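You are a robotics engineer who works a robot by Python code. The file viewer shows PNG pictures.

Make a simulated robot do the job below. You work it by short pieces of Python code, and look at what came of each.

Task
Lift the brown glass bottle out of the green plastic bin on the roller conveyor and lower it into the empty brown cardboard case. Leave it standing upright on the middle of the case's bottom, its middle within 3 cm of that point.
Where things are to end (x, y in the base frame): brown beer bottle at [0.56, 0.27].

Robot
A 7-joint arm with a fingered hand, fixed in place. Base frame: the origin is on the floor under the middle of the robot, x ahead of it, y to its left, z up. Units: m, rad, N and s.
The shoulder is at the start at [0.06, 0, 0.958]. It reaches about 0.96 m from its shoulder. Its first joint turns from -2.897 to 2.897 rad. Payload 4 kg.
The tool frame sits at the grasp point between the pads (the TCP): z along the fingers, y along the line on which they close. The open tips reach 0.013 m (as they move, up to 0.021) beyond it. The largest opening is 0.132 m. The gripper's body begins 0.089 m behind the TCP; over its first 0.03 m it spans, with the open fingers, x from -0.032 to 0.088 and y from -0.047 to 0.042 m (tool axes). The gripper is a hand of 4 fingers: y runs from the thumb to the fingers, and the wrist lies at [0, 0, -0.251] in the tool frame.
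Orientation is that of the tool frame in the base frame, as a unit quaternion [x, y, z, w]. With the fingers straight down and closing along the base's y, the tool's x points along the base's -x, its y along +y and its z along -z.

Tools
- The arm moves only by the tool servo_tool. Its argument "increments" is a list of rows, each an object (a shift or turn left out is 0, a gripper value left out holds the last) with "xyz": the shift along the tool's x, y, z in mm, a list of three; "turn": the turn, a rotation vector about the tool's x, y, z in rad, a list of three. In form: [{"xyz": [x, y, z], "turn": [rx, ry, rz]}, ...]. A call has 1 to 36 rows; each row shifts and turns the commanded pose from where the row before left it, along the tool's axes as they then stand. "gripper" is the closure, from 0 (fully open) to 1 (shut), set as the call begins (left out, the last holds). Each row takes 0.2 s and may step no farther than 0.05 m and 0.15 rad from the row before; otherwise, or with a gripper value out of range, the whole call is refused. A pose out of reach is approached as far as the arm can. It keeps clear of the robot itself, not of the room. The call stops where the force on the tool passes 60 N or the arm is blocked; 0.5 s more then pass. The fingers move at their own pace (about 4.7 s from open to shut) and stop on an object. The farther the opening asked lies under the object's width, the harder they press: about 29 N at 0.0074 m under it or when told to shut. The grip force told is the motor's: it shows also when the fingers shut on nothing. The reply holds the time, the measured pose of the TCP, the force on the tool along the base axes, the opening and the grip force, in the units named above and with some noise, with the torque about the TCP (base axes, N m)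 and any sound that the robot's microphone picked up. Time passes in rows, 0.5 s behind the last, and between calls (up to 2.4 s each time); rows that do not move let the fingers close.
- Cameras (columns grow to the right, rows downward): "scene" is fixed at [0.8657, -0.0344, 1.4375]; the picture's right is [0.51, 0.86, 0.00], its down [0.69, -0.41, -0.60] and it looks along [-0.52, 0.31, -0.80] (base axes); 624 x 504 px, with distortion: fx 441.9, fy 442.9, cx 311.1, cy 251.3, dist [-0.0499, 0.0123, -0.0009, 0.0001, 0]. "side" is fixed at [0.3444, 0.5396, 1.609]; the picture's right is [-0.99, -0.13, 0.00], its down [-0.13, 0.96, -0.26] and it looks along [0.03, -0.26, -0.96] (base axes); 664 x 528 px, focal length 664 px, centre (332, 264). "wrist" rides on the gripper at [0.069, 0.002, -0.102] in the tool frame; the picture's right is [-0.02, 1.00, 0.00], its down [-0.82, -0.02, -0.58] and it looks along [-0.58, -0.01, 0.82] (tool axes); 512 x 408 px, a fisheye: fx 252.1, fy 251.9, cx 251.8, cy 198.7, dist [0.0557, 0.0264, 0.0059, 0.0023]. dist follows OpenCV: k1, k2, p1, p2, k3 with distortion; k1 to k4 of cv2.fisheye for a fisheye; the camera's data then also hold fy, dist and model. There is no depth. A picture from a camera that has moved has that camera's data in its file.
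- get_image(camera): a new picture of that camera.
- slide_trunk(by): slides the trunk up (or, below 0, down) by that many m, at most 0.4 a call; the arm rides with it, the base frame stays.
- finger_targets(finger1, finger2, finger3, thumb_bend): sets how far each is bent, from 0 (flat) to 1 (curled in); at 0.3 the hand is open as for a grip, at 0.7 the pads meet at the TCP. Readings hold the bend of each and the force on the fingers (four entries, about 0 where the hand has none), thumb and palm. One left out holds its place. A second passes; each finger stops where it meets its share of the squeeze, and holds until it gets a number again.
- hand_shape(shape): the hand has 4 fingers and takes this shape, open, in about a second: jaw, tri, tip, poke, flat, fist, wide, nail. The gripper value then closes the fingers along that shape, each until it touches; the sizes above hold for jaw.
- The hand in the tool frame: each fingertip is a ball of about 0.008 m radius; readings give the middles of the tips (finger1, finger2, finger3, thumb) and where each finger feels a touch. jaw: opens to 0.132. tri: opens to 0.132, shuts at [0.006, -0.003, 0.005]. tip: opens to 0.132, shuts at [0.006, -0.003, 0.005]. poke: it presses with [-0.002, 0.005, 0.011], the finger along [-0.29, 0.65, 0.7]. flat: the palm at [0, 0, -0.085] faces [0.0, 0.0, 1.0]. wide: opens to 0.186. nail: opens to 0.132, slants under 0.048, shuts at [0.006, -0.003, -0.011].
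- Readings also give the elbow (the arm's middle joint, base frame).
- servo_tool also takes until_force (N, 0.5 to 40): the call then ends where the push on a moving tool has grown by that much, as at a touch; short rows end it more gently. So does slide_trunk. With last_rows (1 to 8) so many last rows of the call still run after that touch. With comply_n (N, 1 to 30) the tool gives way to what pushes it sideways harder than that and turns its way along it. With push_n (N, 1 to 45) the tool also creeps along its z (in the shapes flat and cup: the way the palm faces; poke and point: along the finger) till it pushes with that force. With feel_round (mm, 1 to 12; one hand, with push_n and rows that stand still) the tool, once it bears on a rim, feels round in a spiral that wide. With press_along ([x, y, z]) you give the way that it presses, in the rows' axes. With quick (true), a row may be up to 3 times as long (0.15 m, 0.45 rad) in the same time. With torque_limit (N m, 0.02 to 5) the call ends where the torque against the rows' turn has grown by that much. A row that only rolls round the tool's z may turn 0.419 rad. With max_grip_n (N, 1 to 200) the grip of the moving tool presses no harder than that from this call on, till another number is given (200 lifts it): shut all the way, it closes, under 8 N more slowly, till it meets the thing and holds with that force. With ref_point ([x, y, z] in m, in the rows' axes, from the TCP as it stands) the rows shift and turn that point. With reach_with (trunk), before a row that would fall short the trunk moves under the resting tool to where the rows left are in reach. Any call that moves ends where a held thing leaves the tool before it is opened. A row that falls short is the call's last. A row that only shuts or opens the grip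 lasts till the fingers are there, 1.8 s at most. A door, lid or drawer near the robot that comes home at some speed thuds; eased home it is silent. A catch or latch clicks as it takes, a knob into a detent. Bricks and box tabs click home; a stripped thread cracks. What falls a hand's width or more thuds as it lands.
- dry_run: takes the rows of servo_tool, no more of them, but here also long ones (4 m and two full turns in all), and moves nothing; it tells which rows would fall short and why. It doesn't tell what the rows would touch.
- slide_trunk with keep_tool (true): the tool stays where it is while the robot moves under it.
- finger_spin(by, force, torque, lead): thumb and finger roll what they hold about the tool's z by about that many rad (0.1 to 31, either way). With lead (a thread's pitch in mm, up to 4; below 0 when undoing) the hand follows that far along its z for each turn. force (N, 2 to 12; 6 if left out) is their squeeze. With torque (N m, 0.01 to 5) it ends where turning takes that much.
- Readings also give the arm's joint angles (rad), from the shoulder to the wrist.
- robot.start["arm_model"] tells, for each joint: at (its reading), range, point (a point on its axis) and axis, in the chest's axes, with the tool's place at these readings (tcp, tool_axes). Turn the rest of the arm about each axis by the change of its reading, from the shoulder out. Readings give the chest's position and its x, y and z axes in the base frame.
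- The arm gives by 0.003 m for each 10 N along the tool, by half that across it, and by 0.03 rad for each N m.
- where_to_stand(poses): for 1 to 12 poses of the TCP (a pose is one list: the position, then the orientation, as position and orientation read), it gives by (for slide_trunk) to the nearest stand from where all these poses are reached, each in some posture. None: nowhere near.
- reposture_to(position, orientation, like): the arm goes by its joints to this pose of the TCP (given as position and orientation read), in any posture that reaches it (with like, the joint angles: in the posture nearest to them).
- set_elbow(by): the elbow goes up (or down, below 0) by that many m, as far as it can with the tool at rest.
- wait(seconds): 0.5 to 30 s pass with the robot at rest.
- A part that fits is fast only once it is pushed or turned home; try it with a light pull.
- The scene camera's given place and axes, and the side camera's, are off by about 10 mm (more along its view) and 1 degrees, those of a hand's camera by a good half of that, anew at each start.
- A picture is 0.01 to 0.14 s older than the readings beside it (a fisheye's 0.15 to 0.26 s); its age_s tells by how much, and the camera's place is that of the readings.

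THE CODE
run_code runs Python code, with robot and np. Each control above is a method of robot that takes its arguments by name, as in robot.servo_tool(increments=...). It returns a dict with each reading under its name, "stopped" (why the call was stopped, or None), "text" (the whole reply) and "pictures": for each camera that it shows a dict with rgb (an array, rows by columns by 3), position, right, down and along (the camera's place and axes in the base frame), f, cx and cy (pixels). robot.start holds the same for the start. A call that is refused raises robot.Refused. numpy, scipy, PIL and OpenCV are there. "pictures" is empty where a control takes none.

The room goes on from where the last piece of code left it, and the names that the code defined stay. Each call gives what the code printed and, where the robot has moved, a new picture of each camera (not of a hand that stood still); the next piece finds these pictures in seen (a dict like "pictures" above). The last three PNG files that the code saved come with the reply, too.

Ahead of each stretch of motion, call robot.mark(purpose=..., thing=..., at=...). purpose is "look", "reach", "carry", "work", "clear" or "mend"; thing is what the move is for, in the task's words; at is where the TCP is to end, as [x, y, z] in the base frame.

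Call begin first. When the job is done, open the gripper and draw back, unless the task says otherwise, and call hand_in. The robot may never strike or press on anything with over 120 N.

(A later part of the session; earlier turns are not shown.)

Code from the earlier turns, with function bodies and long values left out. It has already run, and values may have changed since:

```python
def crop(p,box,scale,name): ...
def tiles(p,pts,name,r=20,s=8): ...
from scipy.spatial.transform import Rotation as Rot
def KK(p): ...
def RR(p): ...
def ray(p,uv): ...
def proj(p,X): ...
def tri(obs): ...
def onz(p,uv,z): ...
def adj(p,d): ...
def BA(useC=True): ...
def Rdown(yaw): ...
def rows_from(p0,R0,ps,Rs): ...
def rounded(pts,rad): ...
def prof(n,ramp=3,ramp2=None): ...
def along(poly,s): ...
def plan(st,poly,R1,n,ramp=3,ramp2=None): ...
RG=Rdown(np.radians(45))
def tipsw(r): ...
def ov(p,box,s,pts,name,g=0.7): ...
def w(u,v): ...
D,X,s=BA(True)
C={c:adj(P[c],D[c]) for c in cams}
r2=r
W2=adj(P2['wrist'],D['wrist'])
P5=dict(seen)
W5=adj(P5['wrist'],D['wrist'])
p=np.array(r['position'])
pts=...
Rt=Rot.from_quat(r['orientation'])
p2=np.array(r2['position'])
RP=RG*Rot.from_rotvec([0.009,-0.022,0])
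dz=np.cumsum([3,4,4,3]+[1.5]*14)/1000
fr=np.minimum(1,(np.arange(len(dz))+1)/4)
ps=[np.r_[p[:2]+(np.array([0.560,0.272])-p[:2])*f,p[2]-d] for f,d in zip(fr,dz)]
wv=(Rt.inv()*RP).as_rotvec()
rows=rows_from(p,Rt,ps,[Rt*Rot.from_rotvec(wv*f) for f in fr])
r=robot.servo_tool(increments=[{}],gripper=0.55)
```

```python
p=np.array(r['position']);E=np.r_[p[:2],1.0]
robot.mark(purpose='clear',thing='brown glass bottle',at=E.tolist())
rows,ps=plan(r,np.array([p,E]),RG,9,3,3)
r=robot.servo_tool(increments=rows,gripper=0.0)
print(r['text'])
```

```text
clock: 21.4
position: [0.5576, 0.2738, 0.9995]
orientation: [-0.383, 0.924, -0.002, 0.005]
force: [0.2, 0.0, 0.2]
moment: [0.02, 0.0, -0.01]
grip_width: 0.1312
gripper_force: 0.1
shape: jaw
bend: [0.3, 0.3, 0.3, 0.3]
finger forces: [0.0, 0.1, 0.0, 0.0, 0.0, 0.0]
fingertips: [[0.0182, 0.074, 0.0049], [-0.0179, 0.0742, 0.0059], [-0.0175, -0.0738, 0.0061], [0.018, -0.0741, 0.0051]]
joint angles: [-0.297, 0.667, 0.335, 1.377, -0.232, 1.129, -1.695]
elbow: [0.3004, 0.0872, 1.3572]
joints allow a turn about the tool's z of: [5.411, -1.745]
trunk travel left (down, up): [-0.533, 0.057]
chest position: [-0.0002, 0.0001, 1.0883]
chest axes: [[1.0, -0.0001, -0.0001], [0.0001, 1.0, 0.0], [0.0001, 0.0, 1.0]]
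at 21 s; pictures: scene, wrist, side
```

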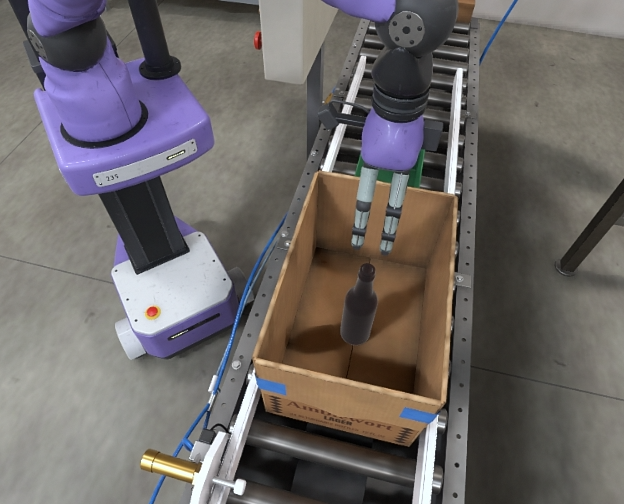

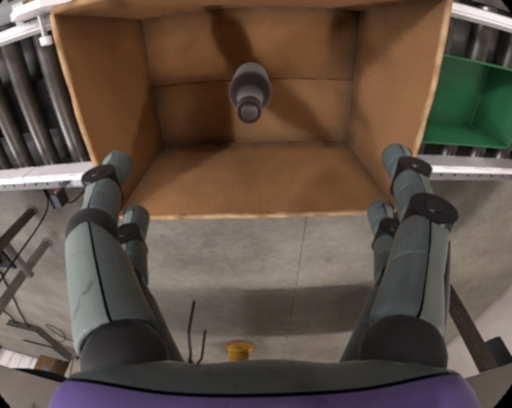

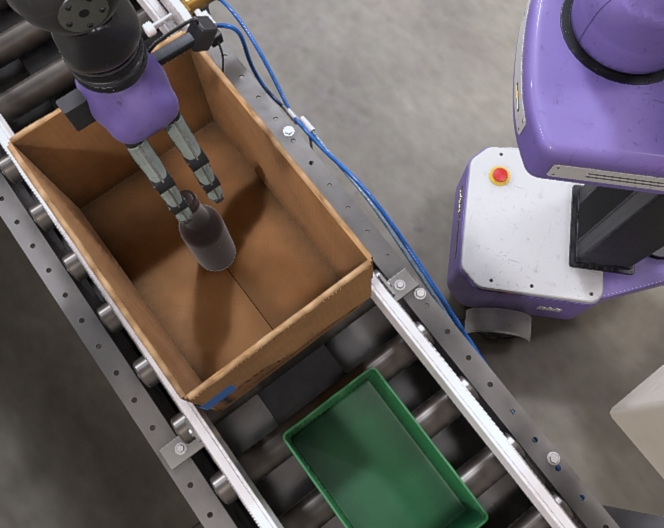

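```python
W=adj(seen['wrist'],D['wrist'])
t=tri([(W,(249.5,112)),(C['scene'],(367.3,270.5))]);print(t,np.linalg.norm(t[0][:2]-[0.56,0.27]))
print('bottom middle',(onz(W,(153,86),0.62)+onz(W,(354,81),0.62))/2)
```

```text
(array([0.564 , 0.2703, 0.8444]), [array([-0.4, -1. ]), array([ 0.6, -0.2])]) 0.003982245418607638
bottom middle [0.5605 0.2737 0.62  ]
at 21 s; pictures: none, as the robot has not moved
```

Request:
hand_in()

```text
Handed in.
```

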